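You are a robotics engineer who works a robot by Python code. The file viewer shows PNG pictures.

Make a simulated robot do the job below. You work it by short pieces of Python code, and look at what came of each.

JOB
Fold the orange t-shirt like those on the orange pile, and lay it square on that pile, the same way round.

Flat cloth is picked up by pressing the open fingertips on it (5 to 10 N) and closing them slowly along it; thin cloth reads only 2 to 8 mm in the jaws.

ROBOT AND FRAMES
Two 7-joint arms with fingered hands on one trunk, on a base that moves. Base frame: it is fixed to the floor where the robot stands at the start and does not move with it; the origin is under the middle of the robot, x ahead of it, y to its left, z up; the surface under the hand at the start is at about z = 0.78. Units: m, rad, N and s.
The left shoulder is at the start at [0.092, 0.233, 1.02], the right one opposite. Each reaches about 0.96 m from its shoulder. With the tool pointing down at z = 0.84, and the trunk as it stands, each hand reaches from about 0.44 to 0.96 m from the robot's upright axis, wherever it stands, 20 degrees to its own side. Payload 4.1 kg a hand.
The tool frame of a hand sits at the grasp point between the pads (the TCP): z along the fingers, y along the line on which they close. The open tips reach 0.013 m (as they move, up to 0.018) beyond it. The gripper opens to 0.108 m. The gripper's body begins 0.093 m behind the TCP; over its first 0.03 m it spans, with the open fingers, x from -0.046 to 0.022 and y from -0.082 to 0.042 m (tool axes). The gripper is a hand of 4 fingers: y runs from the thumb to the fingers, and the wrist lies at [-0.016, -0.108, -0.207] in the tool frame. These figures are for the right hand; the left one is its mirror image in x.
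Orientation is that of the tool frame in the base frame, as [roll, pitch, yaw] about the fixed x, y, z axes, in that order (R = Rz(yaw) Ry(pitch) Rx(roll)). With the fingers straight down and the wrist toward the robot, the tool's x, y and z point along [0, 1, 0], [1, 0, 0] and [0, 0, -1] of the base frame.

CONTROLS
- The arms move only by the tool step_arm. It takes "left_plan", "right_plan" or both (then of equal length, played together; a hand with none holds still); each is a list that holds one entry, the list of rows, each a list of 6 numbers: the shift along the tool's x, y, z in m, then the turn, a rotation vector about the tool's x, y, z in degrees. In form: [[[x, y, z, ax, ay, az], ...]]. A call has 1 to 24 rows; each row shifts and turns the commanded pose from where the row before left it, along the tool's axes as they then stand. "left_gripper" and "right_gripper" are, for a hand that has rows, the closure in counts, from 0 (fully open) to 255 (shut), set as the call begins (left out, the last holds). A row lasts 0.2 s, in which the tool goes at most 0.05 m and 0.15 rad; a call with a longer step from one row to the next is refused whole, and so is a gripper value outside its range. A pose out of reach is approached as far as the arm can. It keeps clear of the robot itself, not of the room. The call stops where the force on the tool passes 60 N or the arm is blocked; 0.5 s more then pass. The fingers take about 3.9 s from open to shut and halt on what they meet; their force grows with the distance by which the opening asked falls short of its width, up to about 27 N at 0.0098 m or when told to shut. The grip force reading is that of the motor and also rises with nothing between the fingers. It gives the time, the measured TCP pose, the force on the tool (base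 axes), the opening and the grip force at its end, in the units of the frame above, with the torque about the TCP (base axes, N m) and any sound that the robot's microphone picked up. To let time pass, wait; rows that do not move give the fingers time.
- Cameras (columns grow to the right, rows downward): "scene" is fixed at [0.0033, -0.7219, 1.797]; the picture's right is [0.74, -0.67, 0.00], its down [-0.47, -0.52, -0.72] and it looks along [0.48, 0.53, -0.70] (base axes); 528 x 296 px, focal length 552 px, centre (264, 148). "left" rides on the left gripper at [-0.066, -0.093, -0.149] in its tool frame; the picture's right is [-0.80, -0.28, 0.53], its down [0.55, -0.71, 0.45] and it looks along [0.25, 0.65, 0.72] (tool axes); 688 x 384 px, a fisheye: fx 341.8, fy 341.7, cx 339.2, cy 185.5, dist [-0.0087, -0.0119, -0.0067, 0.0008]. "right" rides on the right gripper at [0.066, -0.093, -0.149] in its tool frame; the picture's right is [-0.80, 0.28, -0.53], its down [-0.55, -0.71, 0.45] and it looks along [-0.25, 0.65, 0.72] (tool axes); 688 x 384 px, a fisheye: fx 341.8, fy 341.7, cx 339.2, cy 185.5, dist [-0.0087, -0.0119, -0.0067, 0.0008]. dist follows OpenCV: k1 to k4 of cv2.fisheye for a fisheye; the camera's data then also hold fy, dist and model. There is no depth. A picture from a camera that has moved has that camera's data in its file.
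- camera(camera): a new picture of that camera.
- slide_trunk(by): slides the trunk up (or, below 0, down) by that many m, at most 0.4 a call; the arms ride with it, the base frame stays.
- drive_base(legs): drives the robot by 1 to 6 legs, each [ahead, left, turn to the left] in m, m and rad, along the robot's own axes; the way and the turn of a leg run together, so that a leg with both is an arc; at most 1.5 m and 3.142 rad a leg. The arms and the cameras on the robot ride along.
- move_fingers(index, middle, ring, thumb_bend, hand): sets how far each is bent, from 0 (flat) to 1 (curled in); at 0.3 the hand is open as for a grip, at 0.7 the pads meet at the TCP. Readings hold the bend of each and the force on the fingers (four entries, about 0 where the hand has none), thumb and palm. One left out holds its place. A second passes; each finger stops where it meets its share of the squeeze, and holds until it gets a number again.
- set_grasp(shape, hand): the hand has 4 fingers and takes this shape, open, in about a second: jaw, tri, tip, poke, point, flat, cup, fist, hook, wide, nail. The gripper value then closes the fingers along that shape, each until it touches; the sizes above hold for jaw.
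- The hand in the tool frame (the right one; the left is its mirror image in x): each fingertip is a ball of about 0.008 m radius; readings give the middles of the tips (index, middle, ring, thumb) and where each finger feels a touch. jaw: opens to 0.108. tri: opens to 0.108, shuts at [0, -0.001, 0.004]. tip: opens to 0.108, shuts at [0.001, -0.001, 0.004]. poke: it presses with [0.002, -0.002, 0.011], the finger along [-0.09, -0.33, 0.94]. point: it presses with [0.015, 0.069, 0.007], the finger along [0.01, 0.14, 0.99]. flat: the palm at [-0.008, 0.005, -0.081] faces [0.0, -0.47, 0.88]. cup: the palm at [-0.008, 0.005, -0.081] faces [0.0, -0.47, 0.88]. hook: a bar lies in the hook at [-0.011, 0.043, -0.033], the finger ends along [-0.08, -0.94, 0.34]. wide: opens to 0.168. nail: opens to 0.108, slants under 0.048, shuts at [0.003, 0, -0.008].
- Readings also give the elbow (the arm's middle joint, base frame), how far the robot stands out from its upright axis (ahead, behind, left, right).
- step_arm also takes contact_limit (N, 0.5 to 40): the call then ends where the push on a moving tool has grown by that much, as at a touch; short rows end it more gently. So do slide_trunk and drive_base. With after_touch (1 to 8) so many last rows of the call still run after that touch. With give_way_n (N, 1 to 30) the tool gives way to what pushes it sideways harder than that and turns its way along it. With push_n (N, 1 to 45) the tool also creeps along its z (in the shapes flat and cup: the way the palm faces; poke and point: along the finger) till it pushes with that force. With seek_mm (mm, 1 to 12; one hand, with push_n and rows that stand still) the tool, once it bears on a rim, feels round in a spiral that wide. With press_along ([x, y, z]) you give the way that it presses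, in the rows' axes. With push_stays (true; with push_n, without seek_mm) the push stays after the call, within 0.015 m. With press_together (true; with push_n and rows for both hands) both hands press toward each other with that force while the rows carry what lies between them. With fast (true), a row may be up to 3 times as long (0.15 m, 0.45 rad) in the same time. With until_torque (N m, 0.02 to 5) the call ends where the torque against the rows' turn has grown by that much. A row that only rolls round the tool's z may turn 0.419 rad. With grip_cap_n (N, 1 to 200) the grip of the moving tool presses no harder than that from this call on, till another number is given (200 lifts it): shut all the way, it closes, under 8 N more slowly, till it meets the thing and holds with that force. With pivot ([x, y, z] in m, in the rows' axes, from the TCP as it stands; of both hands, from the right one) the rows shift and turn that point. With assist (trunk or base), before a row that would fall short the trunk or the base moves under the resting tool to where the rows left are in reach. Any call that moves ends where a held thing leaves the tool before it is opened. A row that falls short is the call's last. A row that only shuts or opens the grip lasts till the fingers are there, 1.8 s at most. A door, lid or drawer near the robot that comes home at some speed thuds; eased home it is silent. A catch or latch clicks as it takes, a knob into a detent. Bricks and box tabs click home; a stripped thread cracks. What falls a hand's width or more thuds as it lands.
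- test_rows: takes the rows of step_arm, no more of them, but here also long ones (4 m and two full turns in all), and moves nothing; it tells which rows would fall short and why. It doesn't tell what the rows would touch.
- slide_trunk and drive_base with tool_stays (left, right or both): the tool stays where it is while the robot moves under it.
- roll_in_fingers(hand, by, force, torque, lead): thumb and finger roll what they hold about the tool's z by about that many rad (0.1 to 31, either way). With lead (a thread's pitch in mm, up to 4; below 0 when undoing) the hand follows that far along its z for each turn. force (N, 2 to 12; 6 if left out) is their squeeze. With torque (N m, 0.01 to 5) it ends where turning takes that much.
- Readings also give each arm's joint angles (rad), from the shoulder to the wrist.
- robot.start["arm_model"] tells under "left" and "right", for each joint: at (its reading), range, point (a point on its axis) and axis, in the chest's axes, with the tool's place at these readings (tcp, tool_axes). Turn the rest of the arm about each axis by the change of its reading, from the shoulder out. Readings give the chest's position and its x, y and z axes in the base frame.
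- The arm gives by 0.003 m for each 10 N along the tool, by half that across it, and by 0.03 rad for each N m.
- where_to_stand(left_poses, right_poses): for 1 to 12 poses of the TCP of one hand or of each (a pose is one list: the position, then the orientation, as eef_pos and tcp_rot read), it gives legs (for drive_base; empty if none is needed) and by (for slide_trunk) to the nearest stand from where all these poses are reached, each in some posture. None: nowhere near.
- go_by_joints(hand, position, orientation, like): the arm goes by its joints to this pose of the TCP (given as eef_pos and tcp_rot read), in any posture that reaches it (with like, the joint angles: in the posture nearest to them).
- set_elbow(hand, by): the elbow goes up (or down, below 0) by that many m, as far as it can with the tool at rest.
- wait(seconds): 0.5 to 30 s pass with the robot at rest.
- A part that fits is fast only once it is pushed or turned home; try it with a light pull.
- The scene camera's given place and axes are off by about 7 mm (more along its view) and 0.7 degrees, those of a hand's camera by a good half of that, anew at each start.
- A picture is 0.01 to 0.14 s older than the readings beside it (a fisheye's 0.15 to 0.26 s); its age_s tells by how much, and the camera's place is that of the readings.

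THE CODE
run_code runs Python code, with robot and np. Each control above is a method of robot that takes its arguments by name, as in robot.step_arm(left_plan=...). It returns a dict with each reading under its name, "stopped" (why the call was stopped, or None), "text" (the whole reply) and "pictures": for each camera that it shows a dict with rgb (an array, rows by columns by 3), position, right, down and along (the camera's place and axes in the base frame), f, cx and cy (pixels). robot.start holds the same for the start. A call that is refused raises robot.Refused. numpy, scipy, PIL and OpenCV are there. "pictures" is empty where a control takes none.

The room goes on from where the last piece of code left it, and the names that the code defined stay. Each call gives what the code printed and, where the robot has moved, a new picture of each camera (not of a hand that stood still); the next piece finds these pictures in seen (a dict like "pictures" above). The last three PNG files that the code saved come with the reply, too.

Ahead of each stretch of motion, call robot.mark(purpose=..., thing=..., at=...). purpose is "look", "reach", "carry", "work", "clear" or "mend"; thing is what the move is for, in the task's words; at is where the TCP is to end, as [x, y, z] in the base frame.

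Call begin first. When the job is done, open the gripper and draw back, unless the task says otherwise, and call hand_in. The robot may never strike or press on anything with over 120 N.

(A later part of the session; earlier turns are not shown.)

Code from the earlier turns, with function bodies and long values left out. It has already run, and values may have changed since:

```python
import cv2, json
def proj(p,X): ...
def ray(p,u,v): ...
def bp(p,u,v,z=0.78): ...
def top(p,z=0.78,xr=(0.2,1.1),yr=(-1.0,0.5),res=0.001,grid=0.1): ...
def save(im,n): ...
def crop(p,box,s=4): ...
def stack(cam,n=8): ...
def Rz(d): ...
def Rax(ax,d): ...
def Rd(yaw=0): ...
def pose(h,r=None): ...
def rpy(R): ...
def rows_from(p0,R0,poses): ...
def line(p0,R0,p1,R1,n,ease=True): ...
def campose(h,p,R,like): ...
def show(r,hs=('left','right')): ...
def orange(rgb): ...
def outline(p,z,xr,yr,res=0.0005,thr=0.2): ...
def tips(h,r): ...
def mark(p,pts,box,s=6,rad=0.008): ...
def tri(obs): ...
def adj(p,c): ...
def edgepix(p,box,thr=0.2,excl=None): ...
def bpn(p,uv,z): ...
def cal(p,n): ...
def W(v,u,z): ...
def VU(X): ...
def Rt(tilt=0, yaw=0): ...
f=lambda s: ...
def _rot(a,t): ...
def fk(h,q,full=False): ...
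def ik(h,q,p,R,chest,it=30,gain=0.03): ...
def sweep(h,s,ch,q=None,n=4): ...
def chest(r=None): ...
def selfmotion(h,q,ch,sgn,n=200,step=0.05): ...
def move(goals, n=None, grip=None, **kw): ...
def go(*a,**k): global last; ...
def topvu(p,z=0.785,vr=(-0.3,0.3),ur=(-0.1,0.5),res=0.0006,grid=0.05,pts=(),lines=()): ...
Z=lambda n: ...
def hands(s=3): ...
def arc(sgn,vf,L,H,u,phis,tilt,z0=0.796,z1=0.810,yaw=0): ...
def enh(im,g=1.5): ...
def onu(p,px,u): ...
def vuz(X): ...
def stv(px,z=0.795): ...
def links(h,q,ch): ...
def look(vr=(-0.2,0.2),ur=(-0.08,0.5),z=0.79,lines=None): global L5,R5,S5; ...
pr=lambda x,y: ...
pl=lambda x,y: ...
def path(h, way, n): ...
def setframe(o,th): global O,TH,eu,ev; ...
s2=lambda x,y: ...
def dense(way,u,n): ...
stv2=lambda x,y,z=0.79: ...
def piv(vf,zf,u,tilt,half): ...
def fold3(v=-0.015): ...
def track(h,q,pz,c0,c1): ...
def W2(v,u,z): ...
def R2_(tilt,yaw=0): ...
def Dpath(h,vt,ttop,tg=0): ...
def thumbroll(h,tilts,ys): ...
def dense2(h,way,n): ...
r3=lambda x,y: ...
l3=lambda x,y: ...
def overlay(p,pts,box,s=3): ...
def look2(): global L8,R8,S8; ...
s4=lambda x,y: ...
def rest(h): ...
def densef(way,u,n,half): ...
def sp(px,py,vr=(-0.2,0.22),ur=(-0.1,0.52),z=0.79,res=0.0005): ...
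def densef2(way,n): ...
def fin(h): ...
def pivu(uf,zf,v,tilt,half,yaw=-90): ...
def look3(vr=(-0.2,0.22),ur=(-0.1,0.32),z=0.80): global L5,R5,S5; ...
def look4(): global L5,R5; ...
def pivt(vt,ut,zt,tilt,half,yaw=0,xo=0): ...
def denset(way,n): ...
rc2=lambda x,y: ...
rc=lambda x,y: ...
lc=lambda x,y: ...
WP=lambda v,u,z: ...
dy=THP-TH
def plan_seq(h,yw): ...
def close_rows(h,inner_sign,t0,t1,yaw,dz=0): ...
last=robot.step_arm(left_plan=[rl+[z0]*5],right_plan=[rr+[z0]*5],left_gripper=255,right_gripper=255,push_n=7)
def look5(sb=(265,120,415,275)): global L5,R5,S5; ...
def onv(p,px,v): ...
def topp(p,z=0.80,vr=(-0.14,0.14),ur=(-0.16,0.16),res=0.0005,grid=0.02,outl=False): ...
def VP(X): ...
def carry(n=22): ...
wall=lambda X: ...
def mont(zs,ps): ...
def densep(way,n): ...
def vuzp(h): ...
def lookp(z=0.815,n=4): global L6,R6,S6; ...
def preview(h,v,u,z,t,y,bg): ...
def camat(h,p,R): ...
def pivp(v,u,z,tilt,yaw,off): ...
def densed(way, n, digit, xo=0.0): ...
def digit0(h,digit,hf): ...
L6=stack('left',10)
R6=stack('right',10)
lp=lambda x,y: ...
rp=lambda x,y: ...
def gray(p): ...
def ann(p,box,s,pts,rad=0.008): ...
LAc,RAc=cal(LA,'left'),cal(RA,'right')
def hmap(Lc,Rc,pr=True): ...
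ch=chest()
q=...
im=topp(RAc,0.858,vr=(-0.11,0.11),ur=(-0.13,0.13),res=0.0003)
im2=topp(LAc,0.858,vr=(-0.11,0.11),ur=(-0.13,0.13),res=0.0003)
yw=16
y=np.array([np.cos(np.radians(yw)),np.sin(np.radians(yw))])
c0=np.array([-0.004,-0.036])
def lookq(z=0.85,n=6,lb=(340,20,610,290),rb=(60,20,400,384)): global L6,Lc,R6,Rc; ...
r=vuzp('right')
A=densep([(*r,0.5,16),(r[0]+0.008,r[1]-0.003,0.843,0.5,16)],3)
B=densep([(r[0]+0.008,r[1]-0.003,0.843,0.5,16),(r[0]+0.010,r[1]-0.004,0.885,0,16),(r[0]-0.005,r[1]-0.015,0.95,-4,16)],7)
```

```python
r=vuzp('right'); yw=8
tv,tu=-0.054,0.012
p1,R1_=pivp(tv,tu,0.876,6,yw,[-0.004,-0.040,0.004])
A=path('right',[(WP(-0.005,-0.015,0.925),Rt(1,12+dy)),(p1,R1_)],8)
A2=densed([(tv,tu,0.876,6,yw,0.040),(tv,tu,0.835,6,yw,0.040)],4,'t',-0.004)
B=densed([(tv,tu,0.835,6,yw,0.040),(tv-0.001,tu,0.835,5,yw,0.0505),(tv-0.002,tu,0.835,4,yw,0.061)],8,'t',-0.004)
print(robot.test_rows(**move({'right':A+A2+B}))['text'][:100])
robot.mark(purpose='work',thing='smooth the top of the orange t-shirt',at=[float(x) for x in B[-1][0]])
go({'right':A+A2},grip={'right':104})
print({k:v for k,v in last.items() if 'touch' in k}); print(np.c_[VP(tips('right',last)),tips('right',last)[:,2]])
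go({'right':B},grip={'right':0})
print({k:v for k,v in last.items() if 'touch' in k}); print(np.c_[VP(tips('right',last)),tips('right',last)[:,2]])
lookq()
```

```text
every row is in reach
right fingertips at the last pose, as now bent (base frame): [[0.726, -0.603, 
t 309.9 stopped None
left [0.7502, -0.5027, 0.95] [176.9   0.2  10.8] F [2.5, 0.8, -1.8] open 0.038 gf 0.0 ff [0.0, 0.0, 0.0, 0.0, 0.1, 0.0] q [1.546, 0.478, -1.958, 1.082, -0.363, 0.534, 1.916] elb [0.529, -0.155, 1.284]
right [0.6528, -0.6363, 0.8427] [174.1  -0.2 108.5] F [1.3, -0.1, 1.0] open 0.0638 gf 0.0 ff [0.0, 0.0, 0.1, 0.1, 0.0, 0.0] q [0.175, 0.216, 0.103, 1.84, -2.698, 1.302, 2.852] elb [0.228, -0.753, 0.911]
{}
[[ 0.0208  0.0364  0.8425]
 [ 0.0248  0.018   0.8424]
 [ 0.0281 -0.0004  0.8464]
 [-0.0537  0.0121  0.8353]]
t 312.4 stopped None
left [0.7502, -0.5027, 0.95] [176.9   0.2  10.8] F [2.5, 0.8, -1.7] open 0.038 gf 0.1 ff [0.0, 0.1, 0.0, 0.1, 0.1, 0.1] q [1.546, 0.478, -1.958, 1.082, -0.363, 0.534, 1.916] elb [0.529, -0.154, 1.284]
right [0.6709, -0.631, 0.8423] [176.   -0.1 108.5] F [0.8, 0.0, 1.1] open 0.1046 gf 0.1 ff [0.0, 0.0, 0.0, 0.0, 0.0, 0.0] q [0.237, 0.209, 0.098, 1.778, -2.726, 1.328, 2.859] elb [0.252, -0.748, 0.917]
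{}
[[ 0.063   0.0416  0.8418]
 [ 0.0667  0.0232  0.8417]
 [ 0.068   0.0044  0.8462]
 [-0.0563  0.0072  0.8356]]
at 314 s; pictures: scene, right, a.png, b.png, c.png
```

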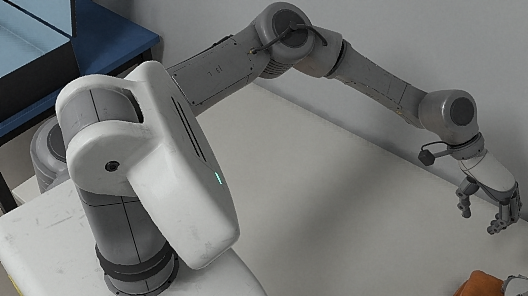

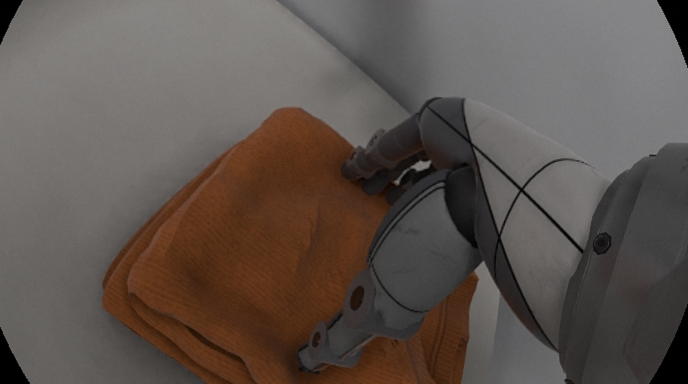

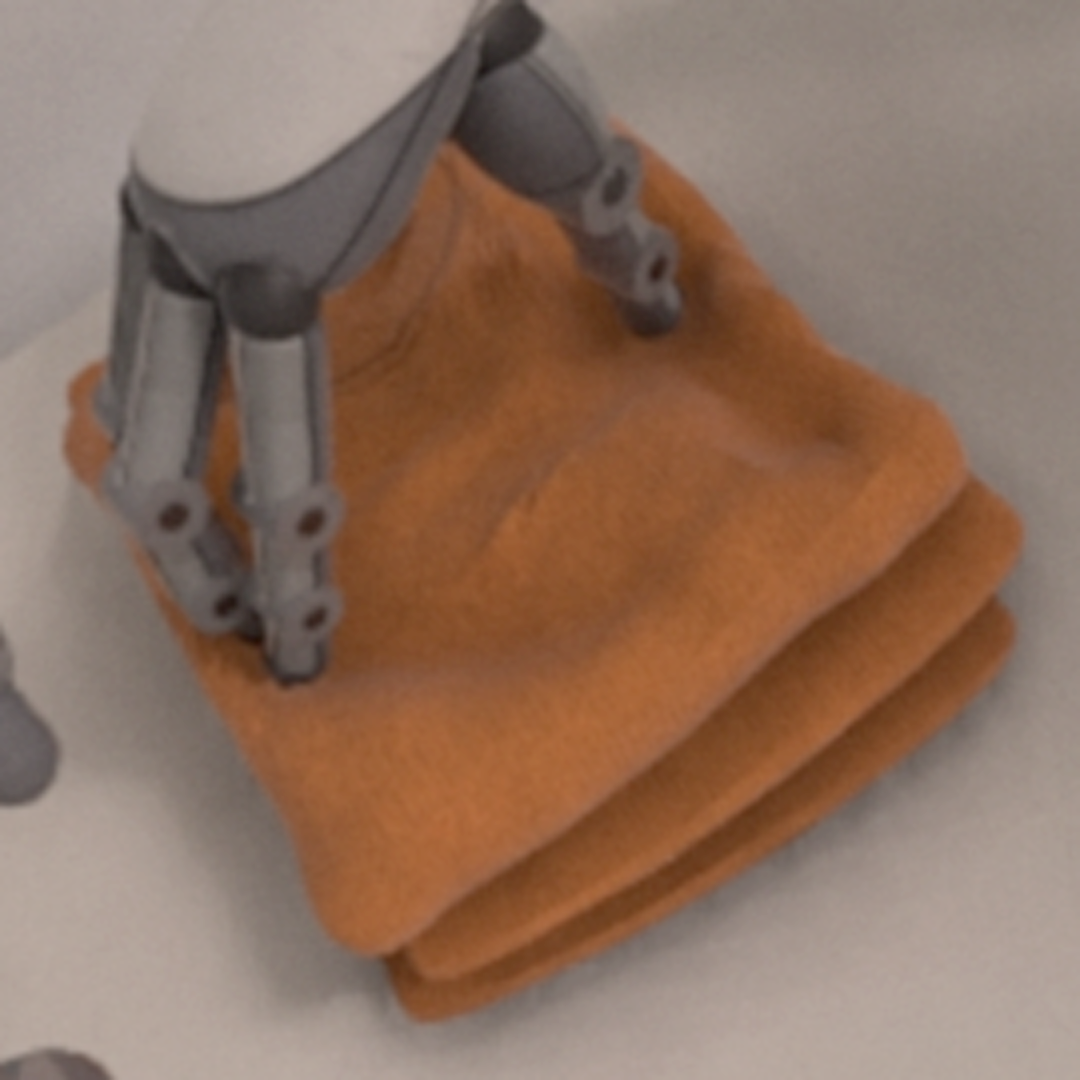

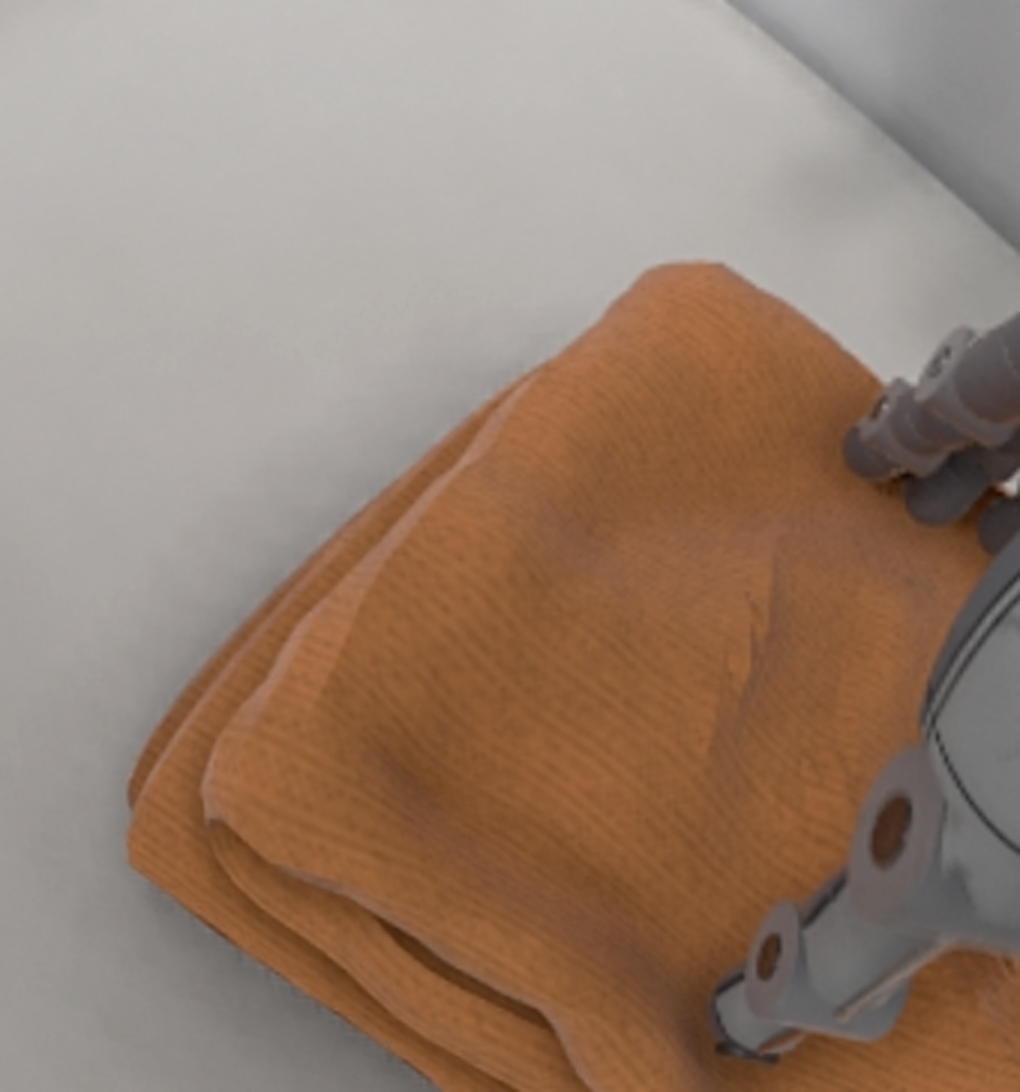

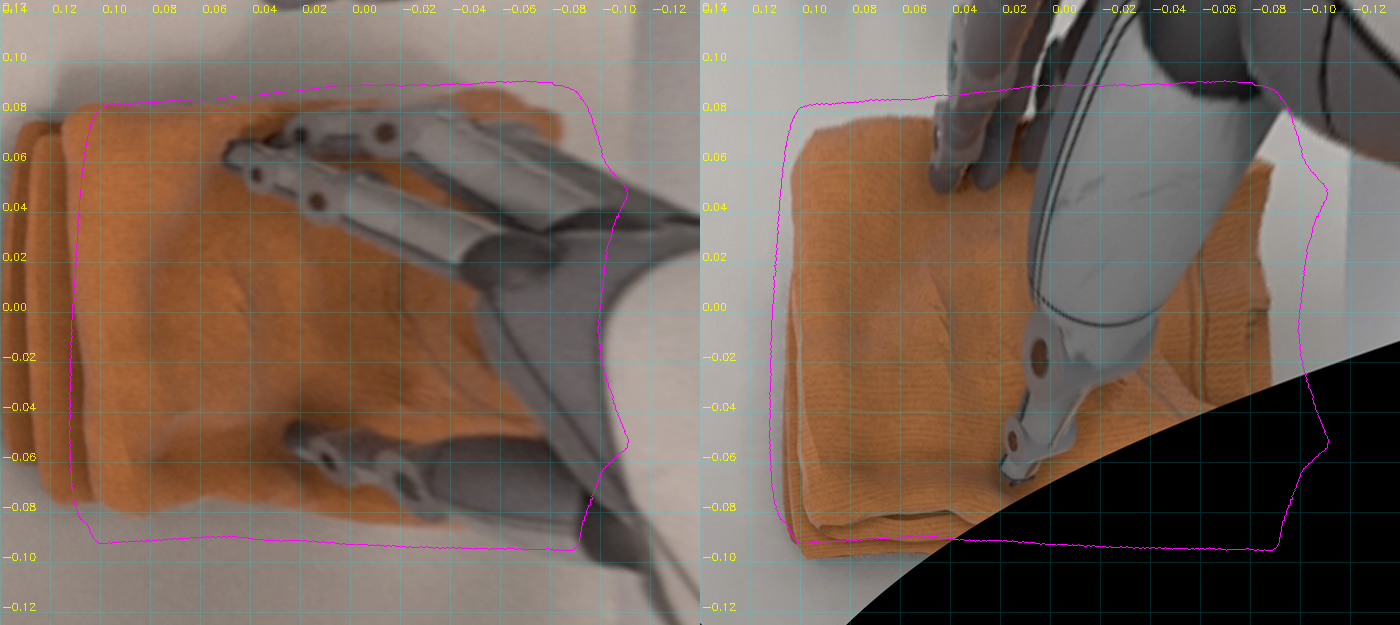

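```python
r=vuzp('right')
A=densep([(*r,4,8),(r[0],r[1]-0.002,0.885,2,10),(-0.005,-0.035,0.95,-5,18),(-0.025,-0.085,0.985,-12,24)],12)
print(robot.test_rows(**move({'right':A}))['text'][:60])
q=np.array(last['right_joint angles']); ch=chest()
for p,R in A: q,e,m,el=ik('right',q,p,R,ch,it=12,gain=0)
print(np.round(q,2),e,m,el,wall(el))
assert m>0.05
robot.mark(purpose='clear',thing='orange t-shirt on the orange pile',at=[float(x) for x in A[-1][0]])
go({'right':A})
lookq(rb=(60,40,400,360),n=8); H,Q=hmap(Lc,Rc)
```

```text
every row is in reach
right fingertips at the last pose, as 
[ 0.54  0.51  0.21  1.65 -2.42  1.88  2.67] 4.47545209131181e-16 0.12914296916115942 [ 0.3574 -0.8425  1.0104] 0.24945813047323073
t 319.2 stopped None
left [0.7503, -0.5028, 0.9499] [176.9   0.2  10.8] F [2.6, 0.5, -1.5] open 0.038 gf 0.0 ff [0.0, 0.1, 0.1, 0.0, 0.0, 0.0] q [1.548, 0.48, -1.958, 1.086, -0.363, 0.532, 1.916] elb [0.529, -0.154, 1.285]
right [0.6629, -0.7435, 0.986] [-168.1    0.   124.3] F [0.9, 1.3, -1.3] open 0.1078 gf 0.1 ff [0.0, 0.0, 0.1, 0.0, 0.1, 0.0] q [0.534, 0.562, 0.161, 1.663, -2.361, 1.847, 2.721] elb [0.352, -0.858, 1.018]
       0.10  0.08  0.06  0.04  0.02 -0.00 -0.02 -0.04 -0.06 -0.08 -0.10
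 0.08   -     -   0.840 0.844   -   0.852 0.852   -     -   0.822 0.882
 0.06   -     -     -     -     -   0.850 0.858 0.860   -   0.876 0.856
 0.04   -   0.856 0.848 0.846 0.850 0.852   -   0.862 0.812   -   0.856
 0.02 0.856 0.852 0.844 0.846 0.848 0.848 0.848 0.834 0.838 0.818 0.856
-0.00 0.816 0.856 0.848 0.848 0.844 0.844 0.848   -   0.820 0.818 0.816
-0.02   -   0.856 0.854 0.852 0.850 0.844 0.848   -     -   0.836 0.836
-0.04   -   0.854 0.850 0.848 0.844 0.846 0.854 0.850 0.848   -     -  
-0.06   -   0.850 0.848 0.848 0.846 0.848 0.850 0.852   -     -     -  
-0.08   -   0.848 0.848 0.852 0.848 0.852 0.856 0.854 0.872 0.870   -
at 319 s; pictures: scene, right, a.png, b.png, c.png
```

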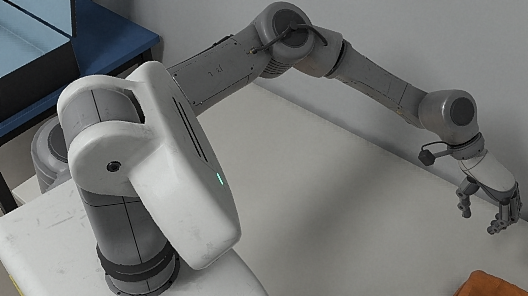

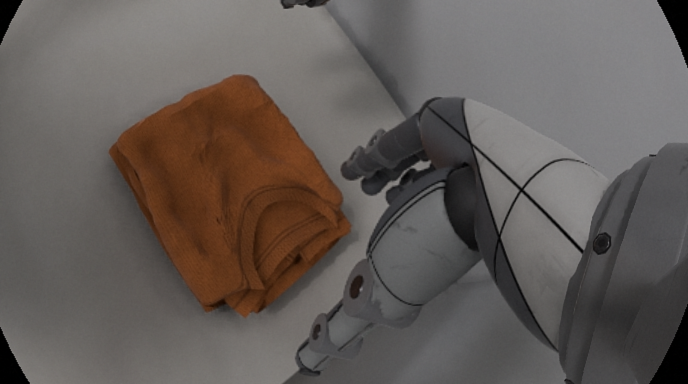

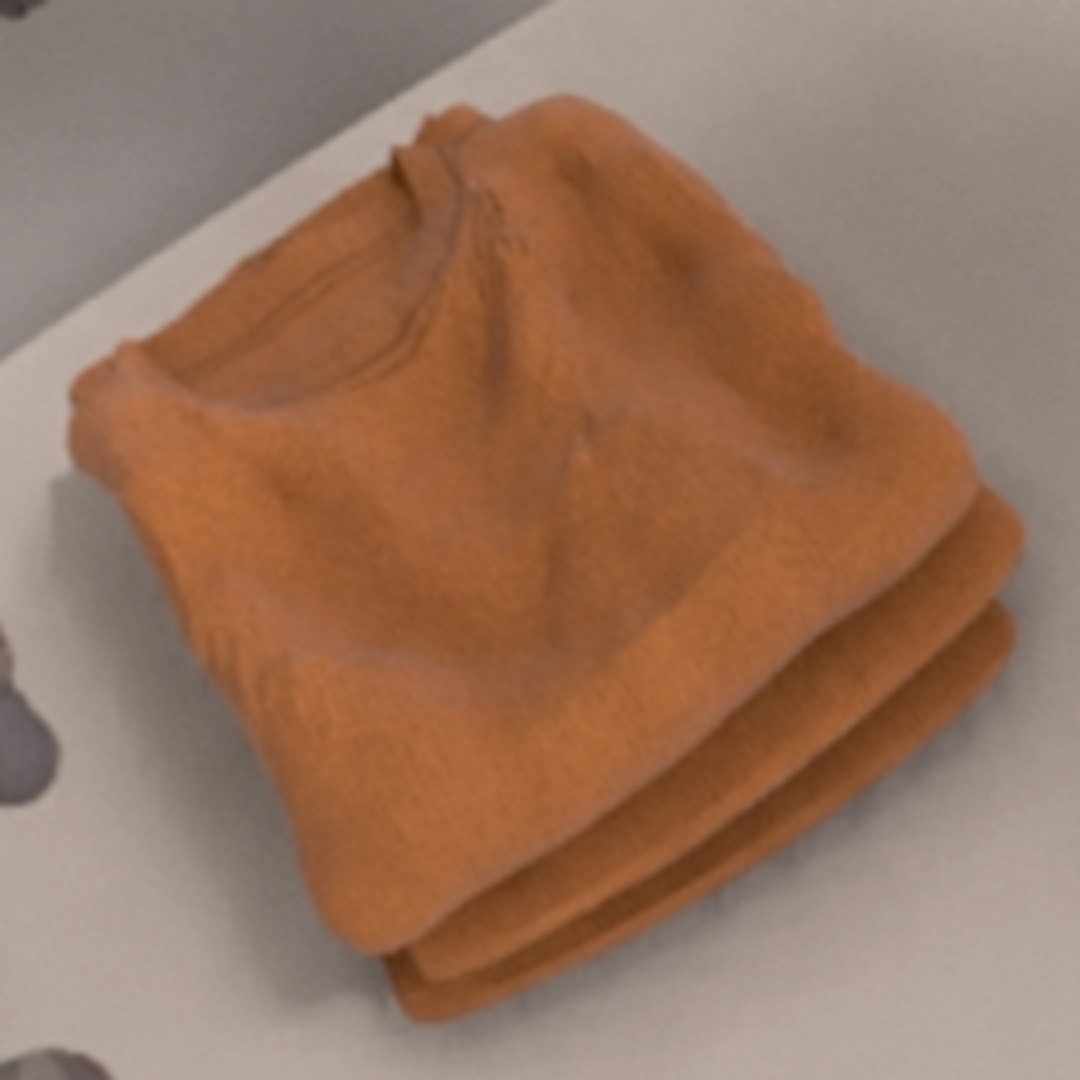

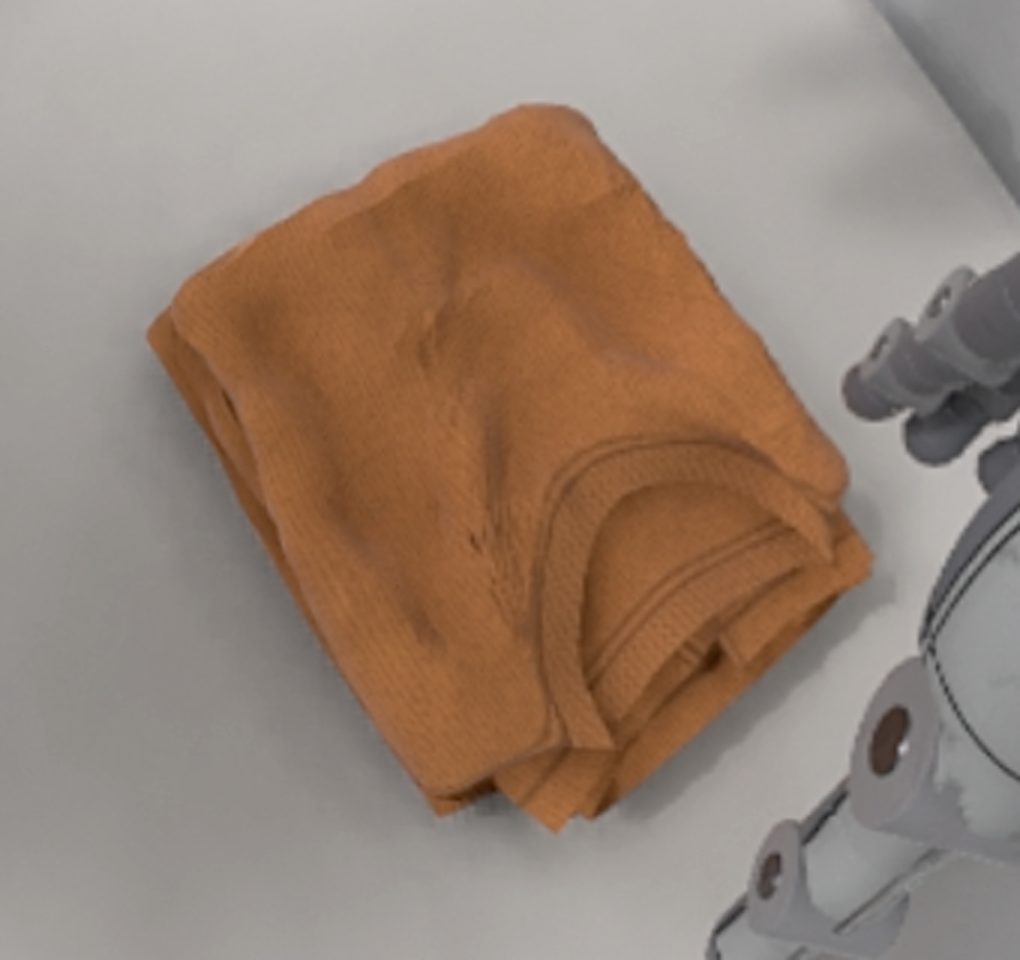

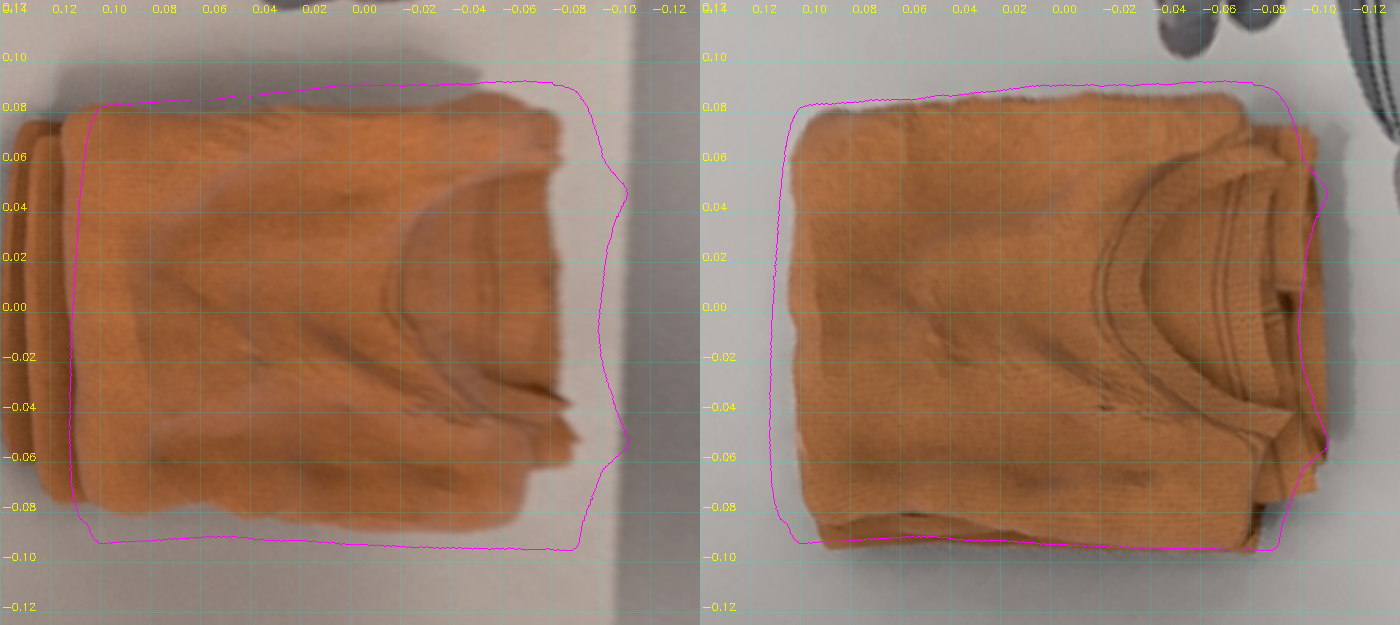

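```python
lp=lambda x,y:(340+(x+.5)/4-.5,20+(y+.5)/4-.5); rp=lambda x,y:(60+(x+.5)/3-.5,40+(y+.5)/3-.5)
F={'near neck tip':((395,148),(612,748)),'far neck tip':((133,343),(833,562)),'near shoulder':((570,98),(430,795)),'far shoulder':((80,455),(843,470)),'pile near fold corner':((1026,535),(147,337)),'near fold corner':((972,470),(173,305)),'far fold corner':((335,915),(555,108)),'hem near corner':((465,105),(555,832)),'hem far corner':((72,395),(873,570))}
for k,(a,b) in F.items():
    X,e=tri([(Lc,lp(*a)),(Rc,rp(*b))]); print(k,np.round(np.r_[VP(X),X[2]],3),np.abs(e).max())
l=vuzp('left'); r=vuzp('right')
A=densep([(*l,3,-90),(0.06,0.19,1.0,3,-85),(0.0,0.25,1.04,3,-78)],12)
B=densep([(*r,-12,24),(-0.08,-0.085,1.015,-10,28),(-0.15,-0.08,1.03,-8,33)],12)
print(robot.test_rows(**move({'left':A,'right':B}))['text'][:60]); ch=chest()
for h,G in (('left',A),('right',B)):
    q=np.array(last[h+'_joint angles'])
    for p,R in G: q,e,m,el=ik(h,q,p,R,ch,it=12,gain=0)
    lk=links(h,q,ch); print(h,np.round(q,2),round(e,4),round(m,2),np.round(el,3),round(wall(el),3),round(wall(lk['j5']),3),round(wall(lk['fore']),3))
```

```text
near neck tip [-0.039 -0.098  0.842] 0.3
far neck tip [ 0.061 -0.095  0.842] 2.9
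near shoulder [-0.092 -0.077  0.837] 2.0
far shoulder [ 0.09  -0.072  0.837] 2.0
pile near fold corner [-0.092  0.104  0.815] 0.3
near fold corner [-0.081  0.097  0.842] 0.6
far fold corner [0.079 0.1   0.843] 3.2
hem near corner [-0.069 -0.109  0.833] 0.1
hem far corner [ 0.085 -0.11   0.826] 0.5
every row is in reach
left fingertips at the last pose, as n
left [ 1.89  0.87 -2.22  1.85 -0.5   0.13  2.3 ] 0.0 0.35 [ 0.475 -0.049  1.436] 1.017 0.951 0.804
right [ 0.34  0.64  0.33  2.01 -2.07  1.99  2.72] 0.0 0.02 [ 0.284 -0.899  1.002] 0.204 0.183 0.183
at 319 s; pictures: scene
```

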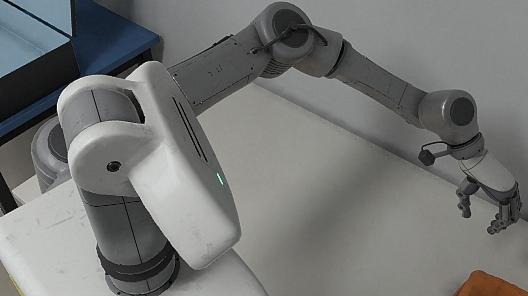

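```python
B=densep([(*r,-12,24),(-0.08,-0.08,1.012,-3,28),(-0.15,-0.07,1.025,6,32)],14)
A=densep([(*l,3,-90),(0.06,0.19,1.0,5,-85),(0.01,0.25,1.03,8,-78)],14)
ch=chest(); ok=True
for h,G in (('left',A),('right',B)):
    q=np.array(last[h+'_joint angles']); mm=9
    for p,R in G: q,e,m,el=ik(h,q,p,R,ch,it=12,gain=0); mm=min(mm,m)
    print(h,np.round(q,2),round(e,4),round(mm,2),np.round(el,3),round(wall(el),3)); ok&=mm>0.08
assert ok and robot.test_rows(**move({'left':A,'right':B}))['text'].startswith('every')
robot.mark(purpose='clear',thing='orange t-shirt on the orange pile',at=[float(x) for x in B[-1][0]])
go({'left':A,'right':B},grip={'left':0,'right':0})
L6=stack('left',6); R6=stack('right',6)
save(enh(crop(L6,(300,0,688,300),3.2)),'a.png'); save(enh(crop(R6,(100,0,500,340),3)),'b.png')
```

```text
left [ 1.76  0.92 -2.11  1.84 -0.5   0.09  2.2 ] 0.0 0.45 [ 0.474 -0.021  1.398] 1.045
right [ 0.21  0.54  0.46  2.07 -2.01  1.82  2.63] 0.0 0.16 [ 0.24  -0.876  0.965] 0.234
t 322.6 stopped None
left [0.6364, -0.4072, 1.0293] [171.9   0.   22.3] F [1.4, -1.9, -1.5] open 0.1052 gf 0.1 ff [0.1, 0.0, 0.1, 0.0, 0.0, 0.1] q [1.754, 0.927, -2.114, 1.847, -0.494, 0.089, 2.182] elb [0.47, -0.019, 1.399]
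right [0.5367, -0.7512, 1.0242] [174.3   0.  132.6] F [2.4, 0.9, -0.9] open 0.1078 gf 0.0 ff [0.0, 0.1, 0.1, 0.1, 0.0, 0.0] q [0.194, 0.6, 0.417, 2.07, -1.976, 1.759, 2.669] elb [0.229, -0.893, 0.976]
at 323 s; pictures: scene, right, left, a.png, b.png
```

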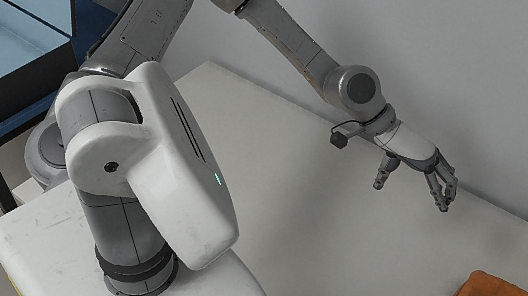

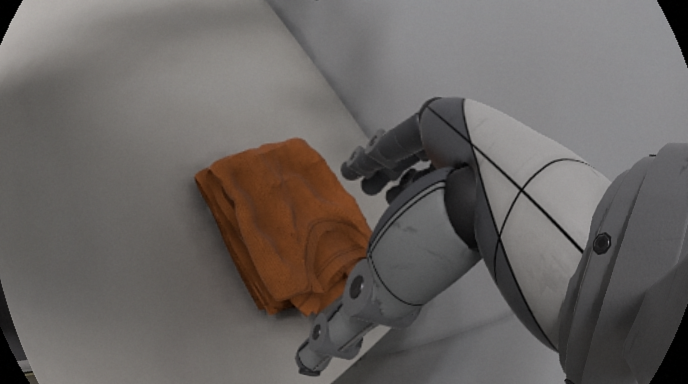

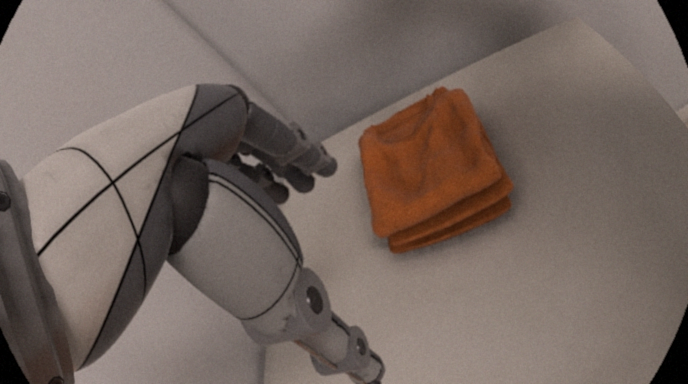

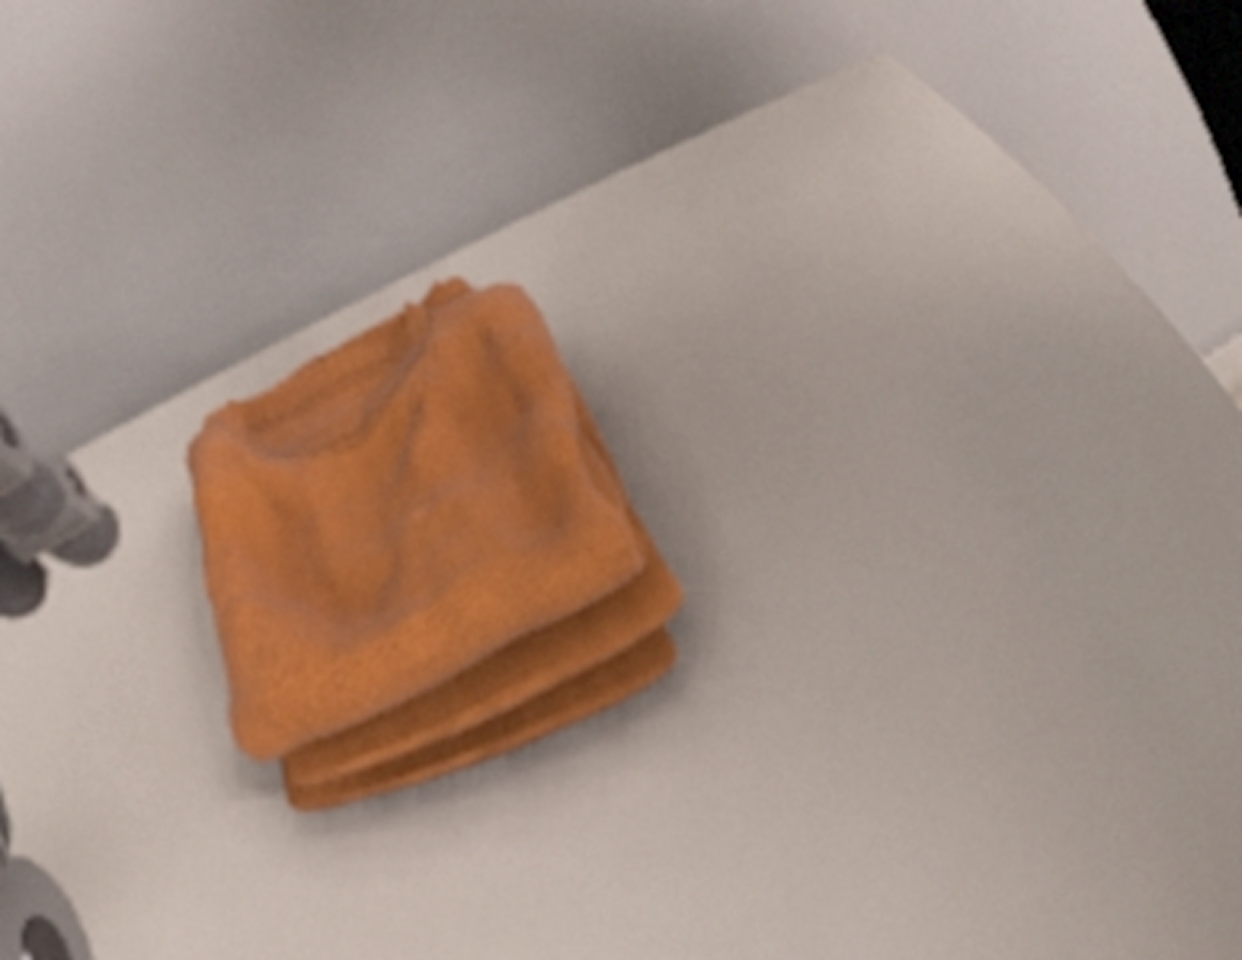

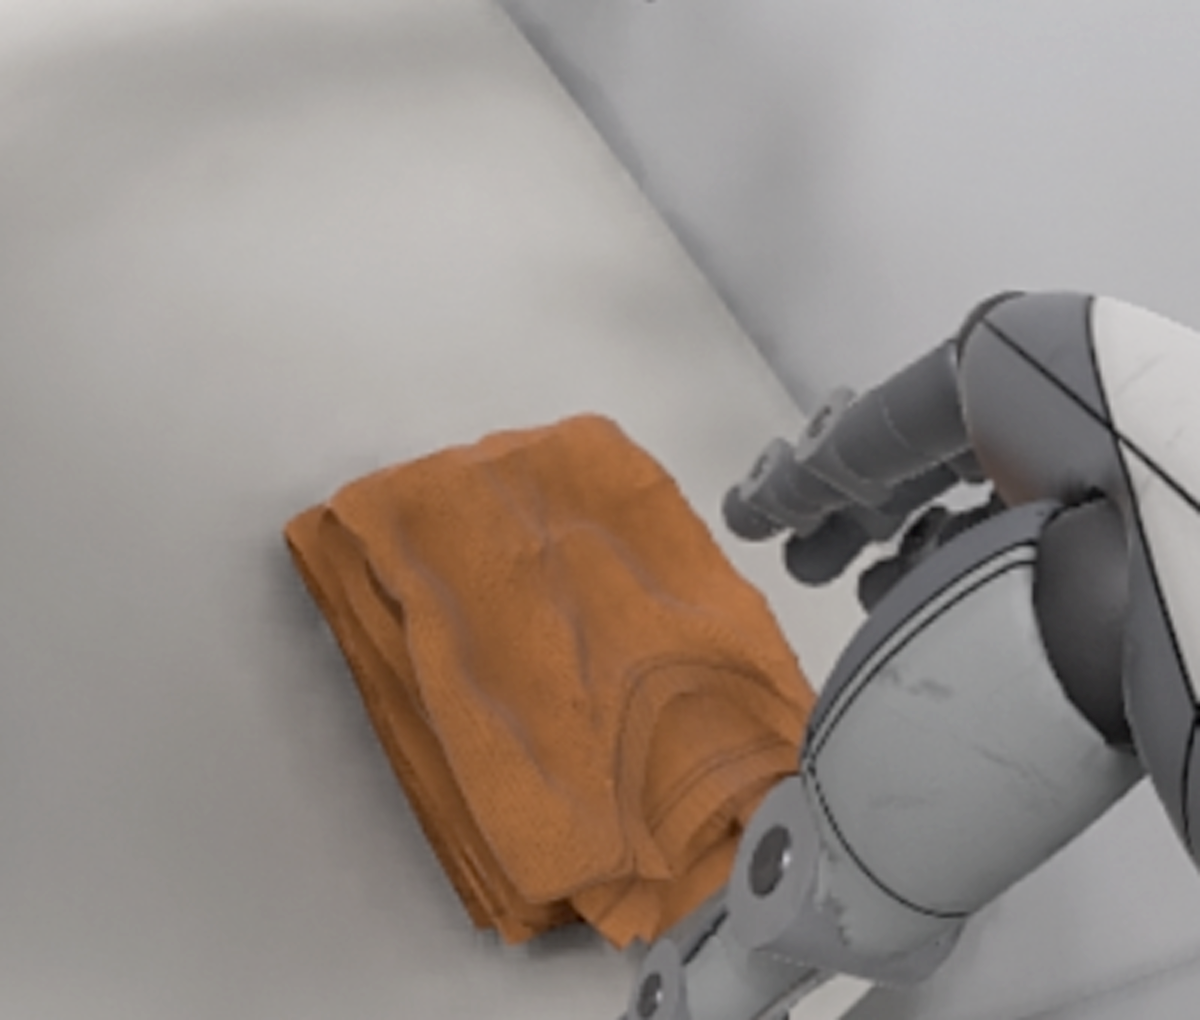

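Request:
hand_in()

```text
Handed in.
```

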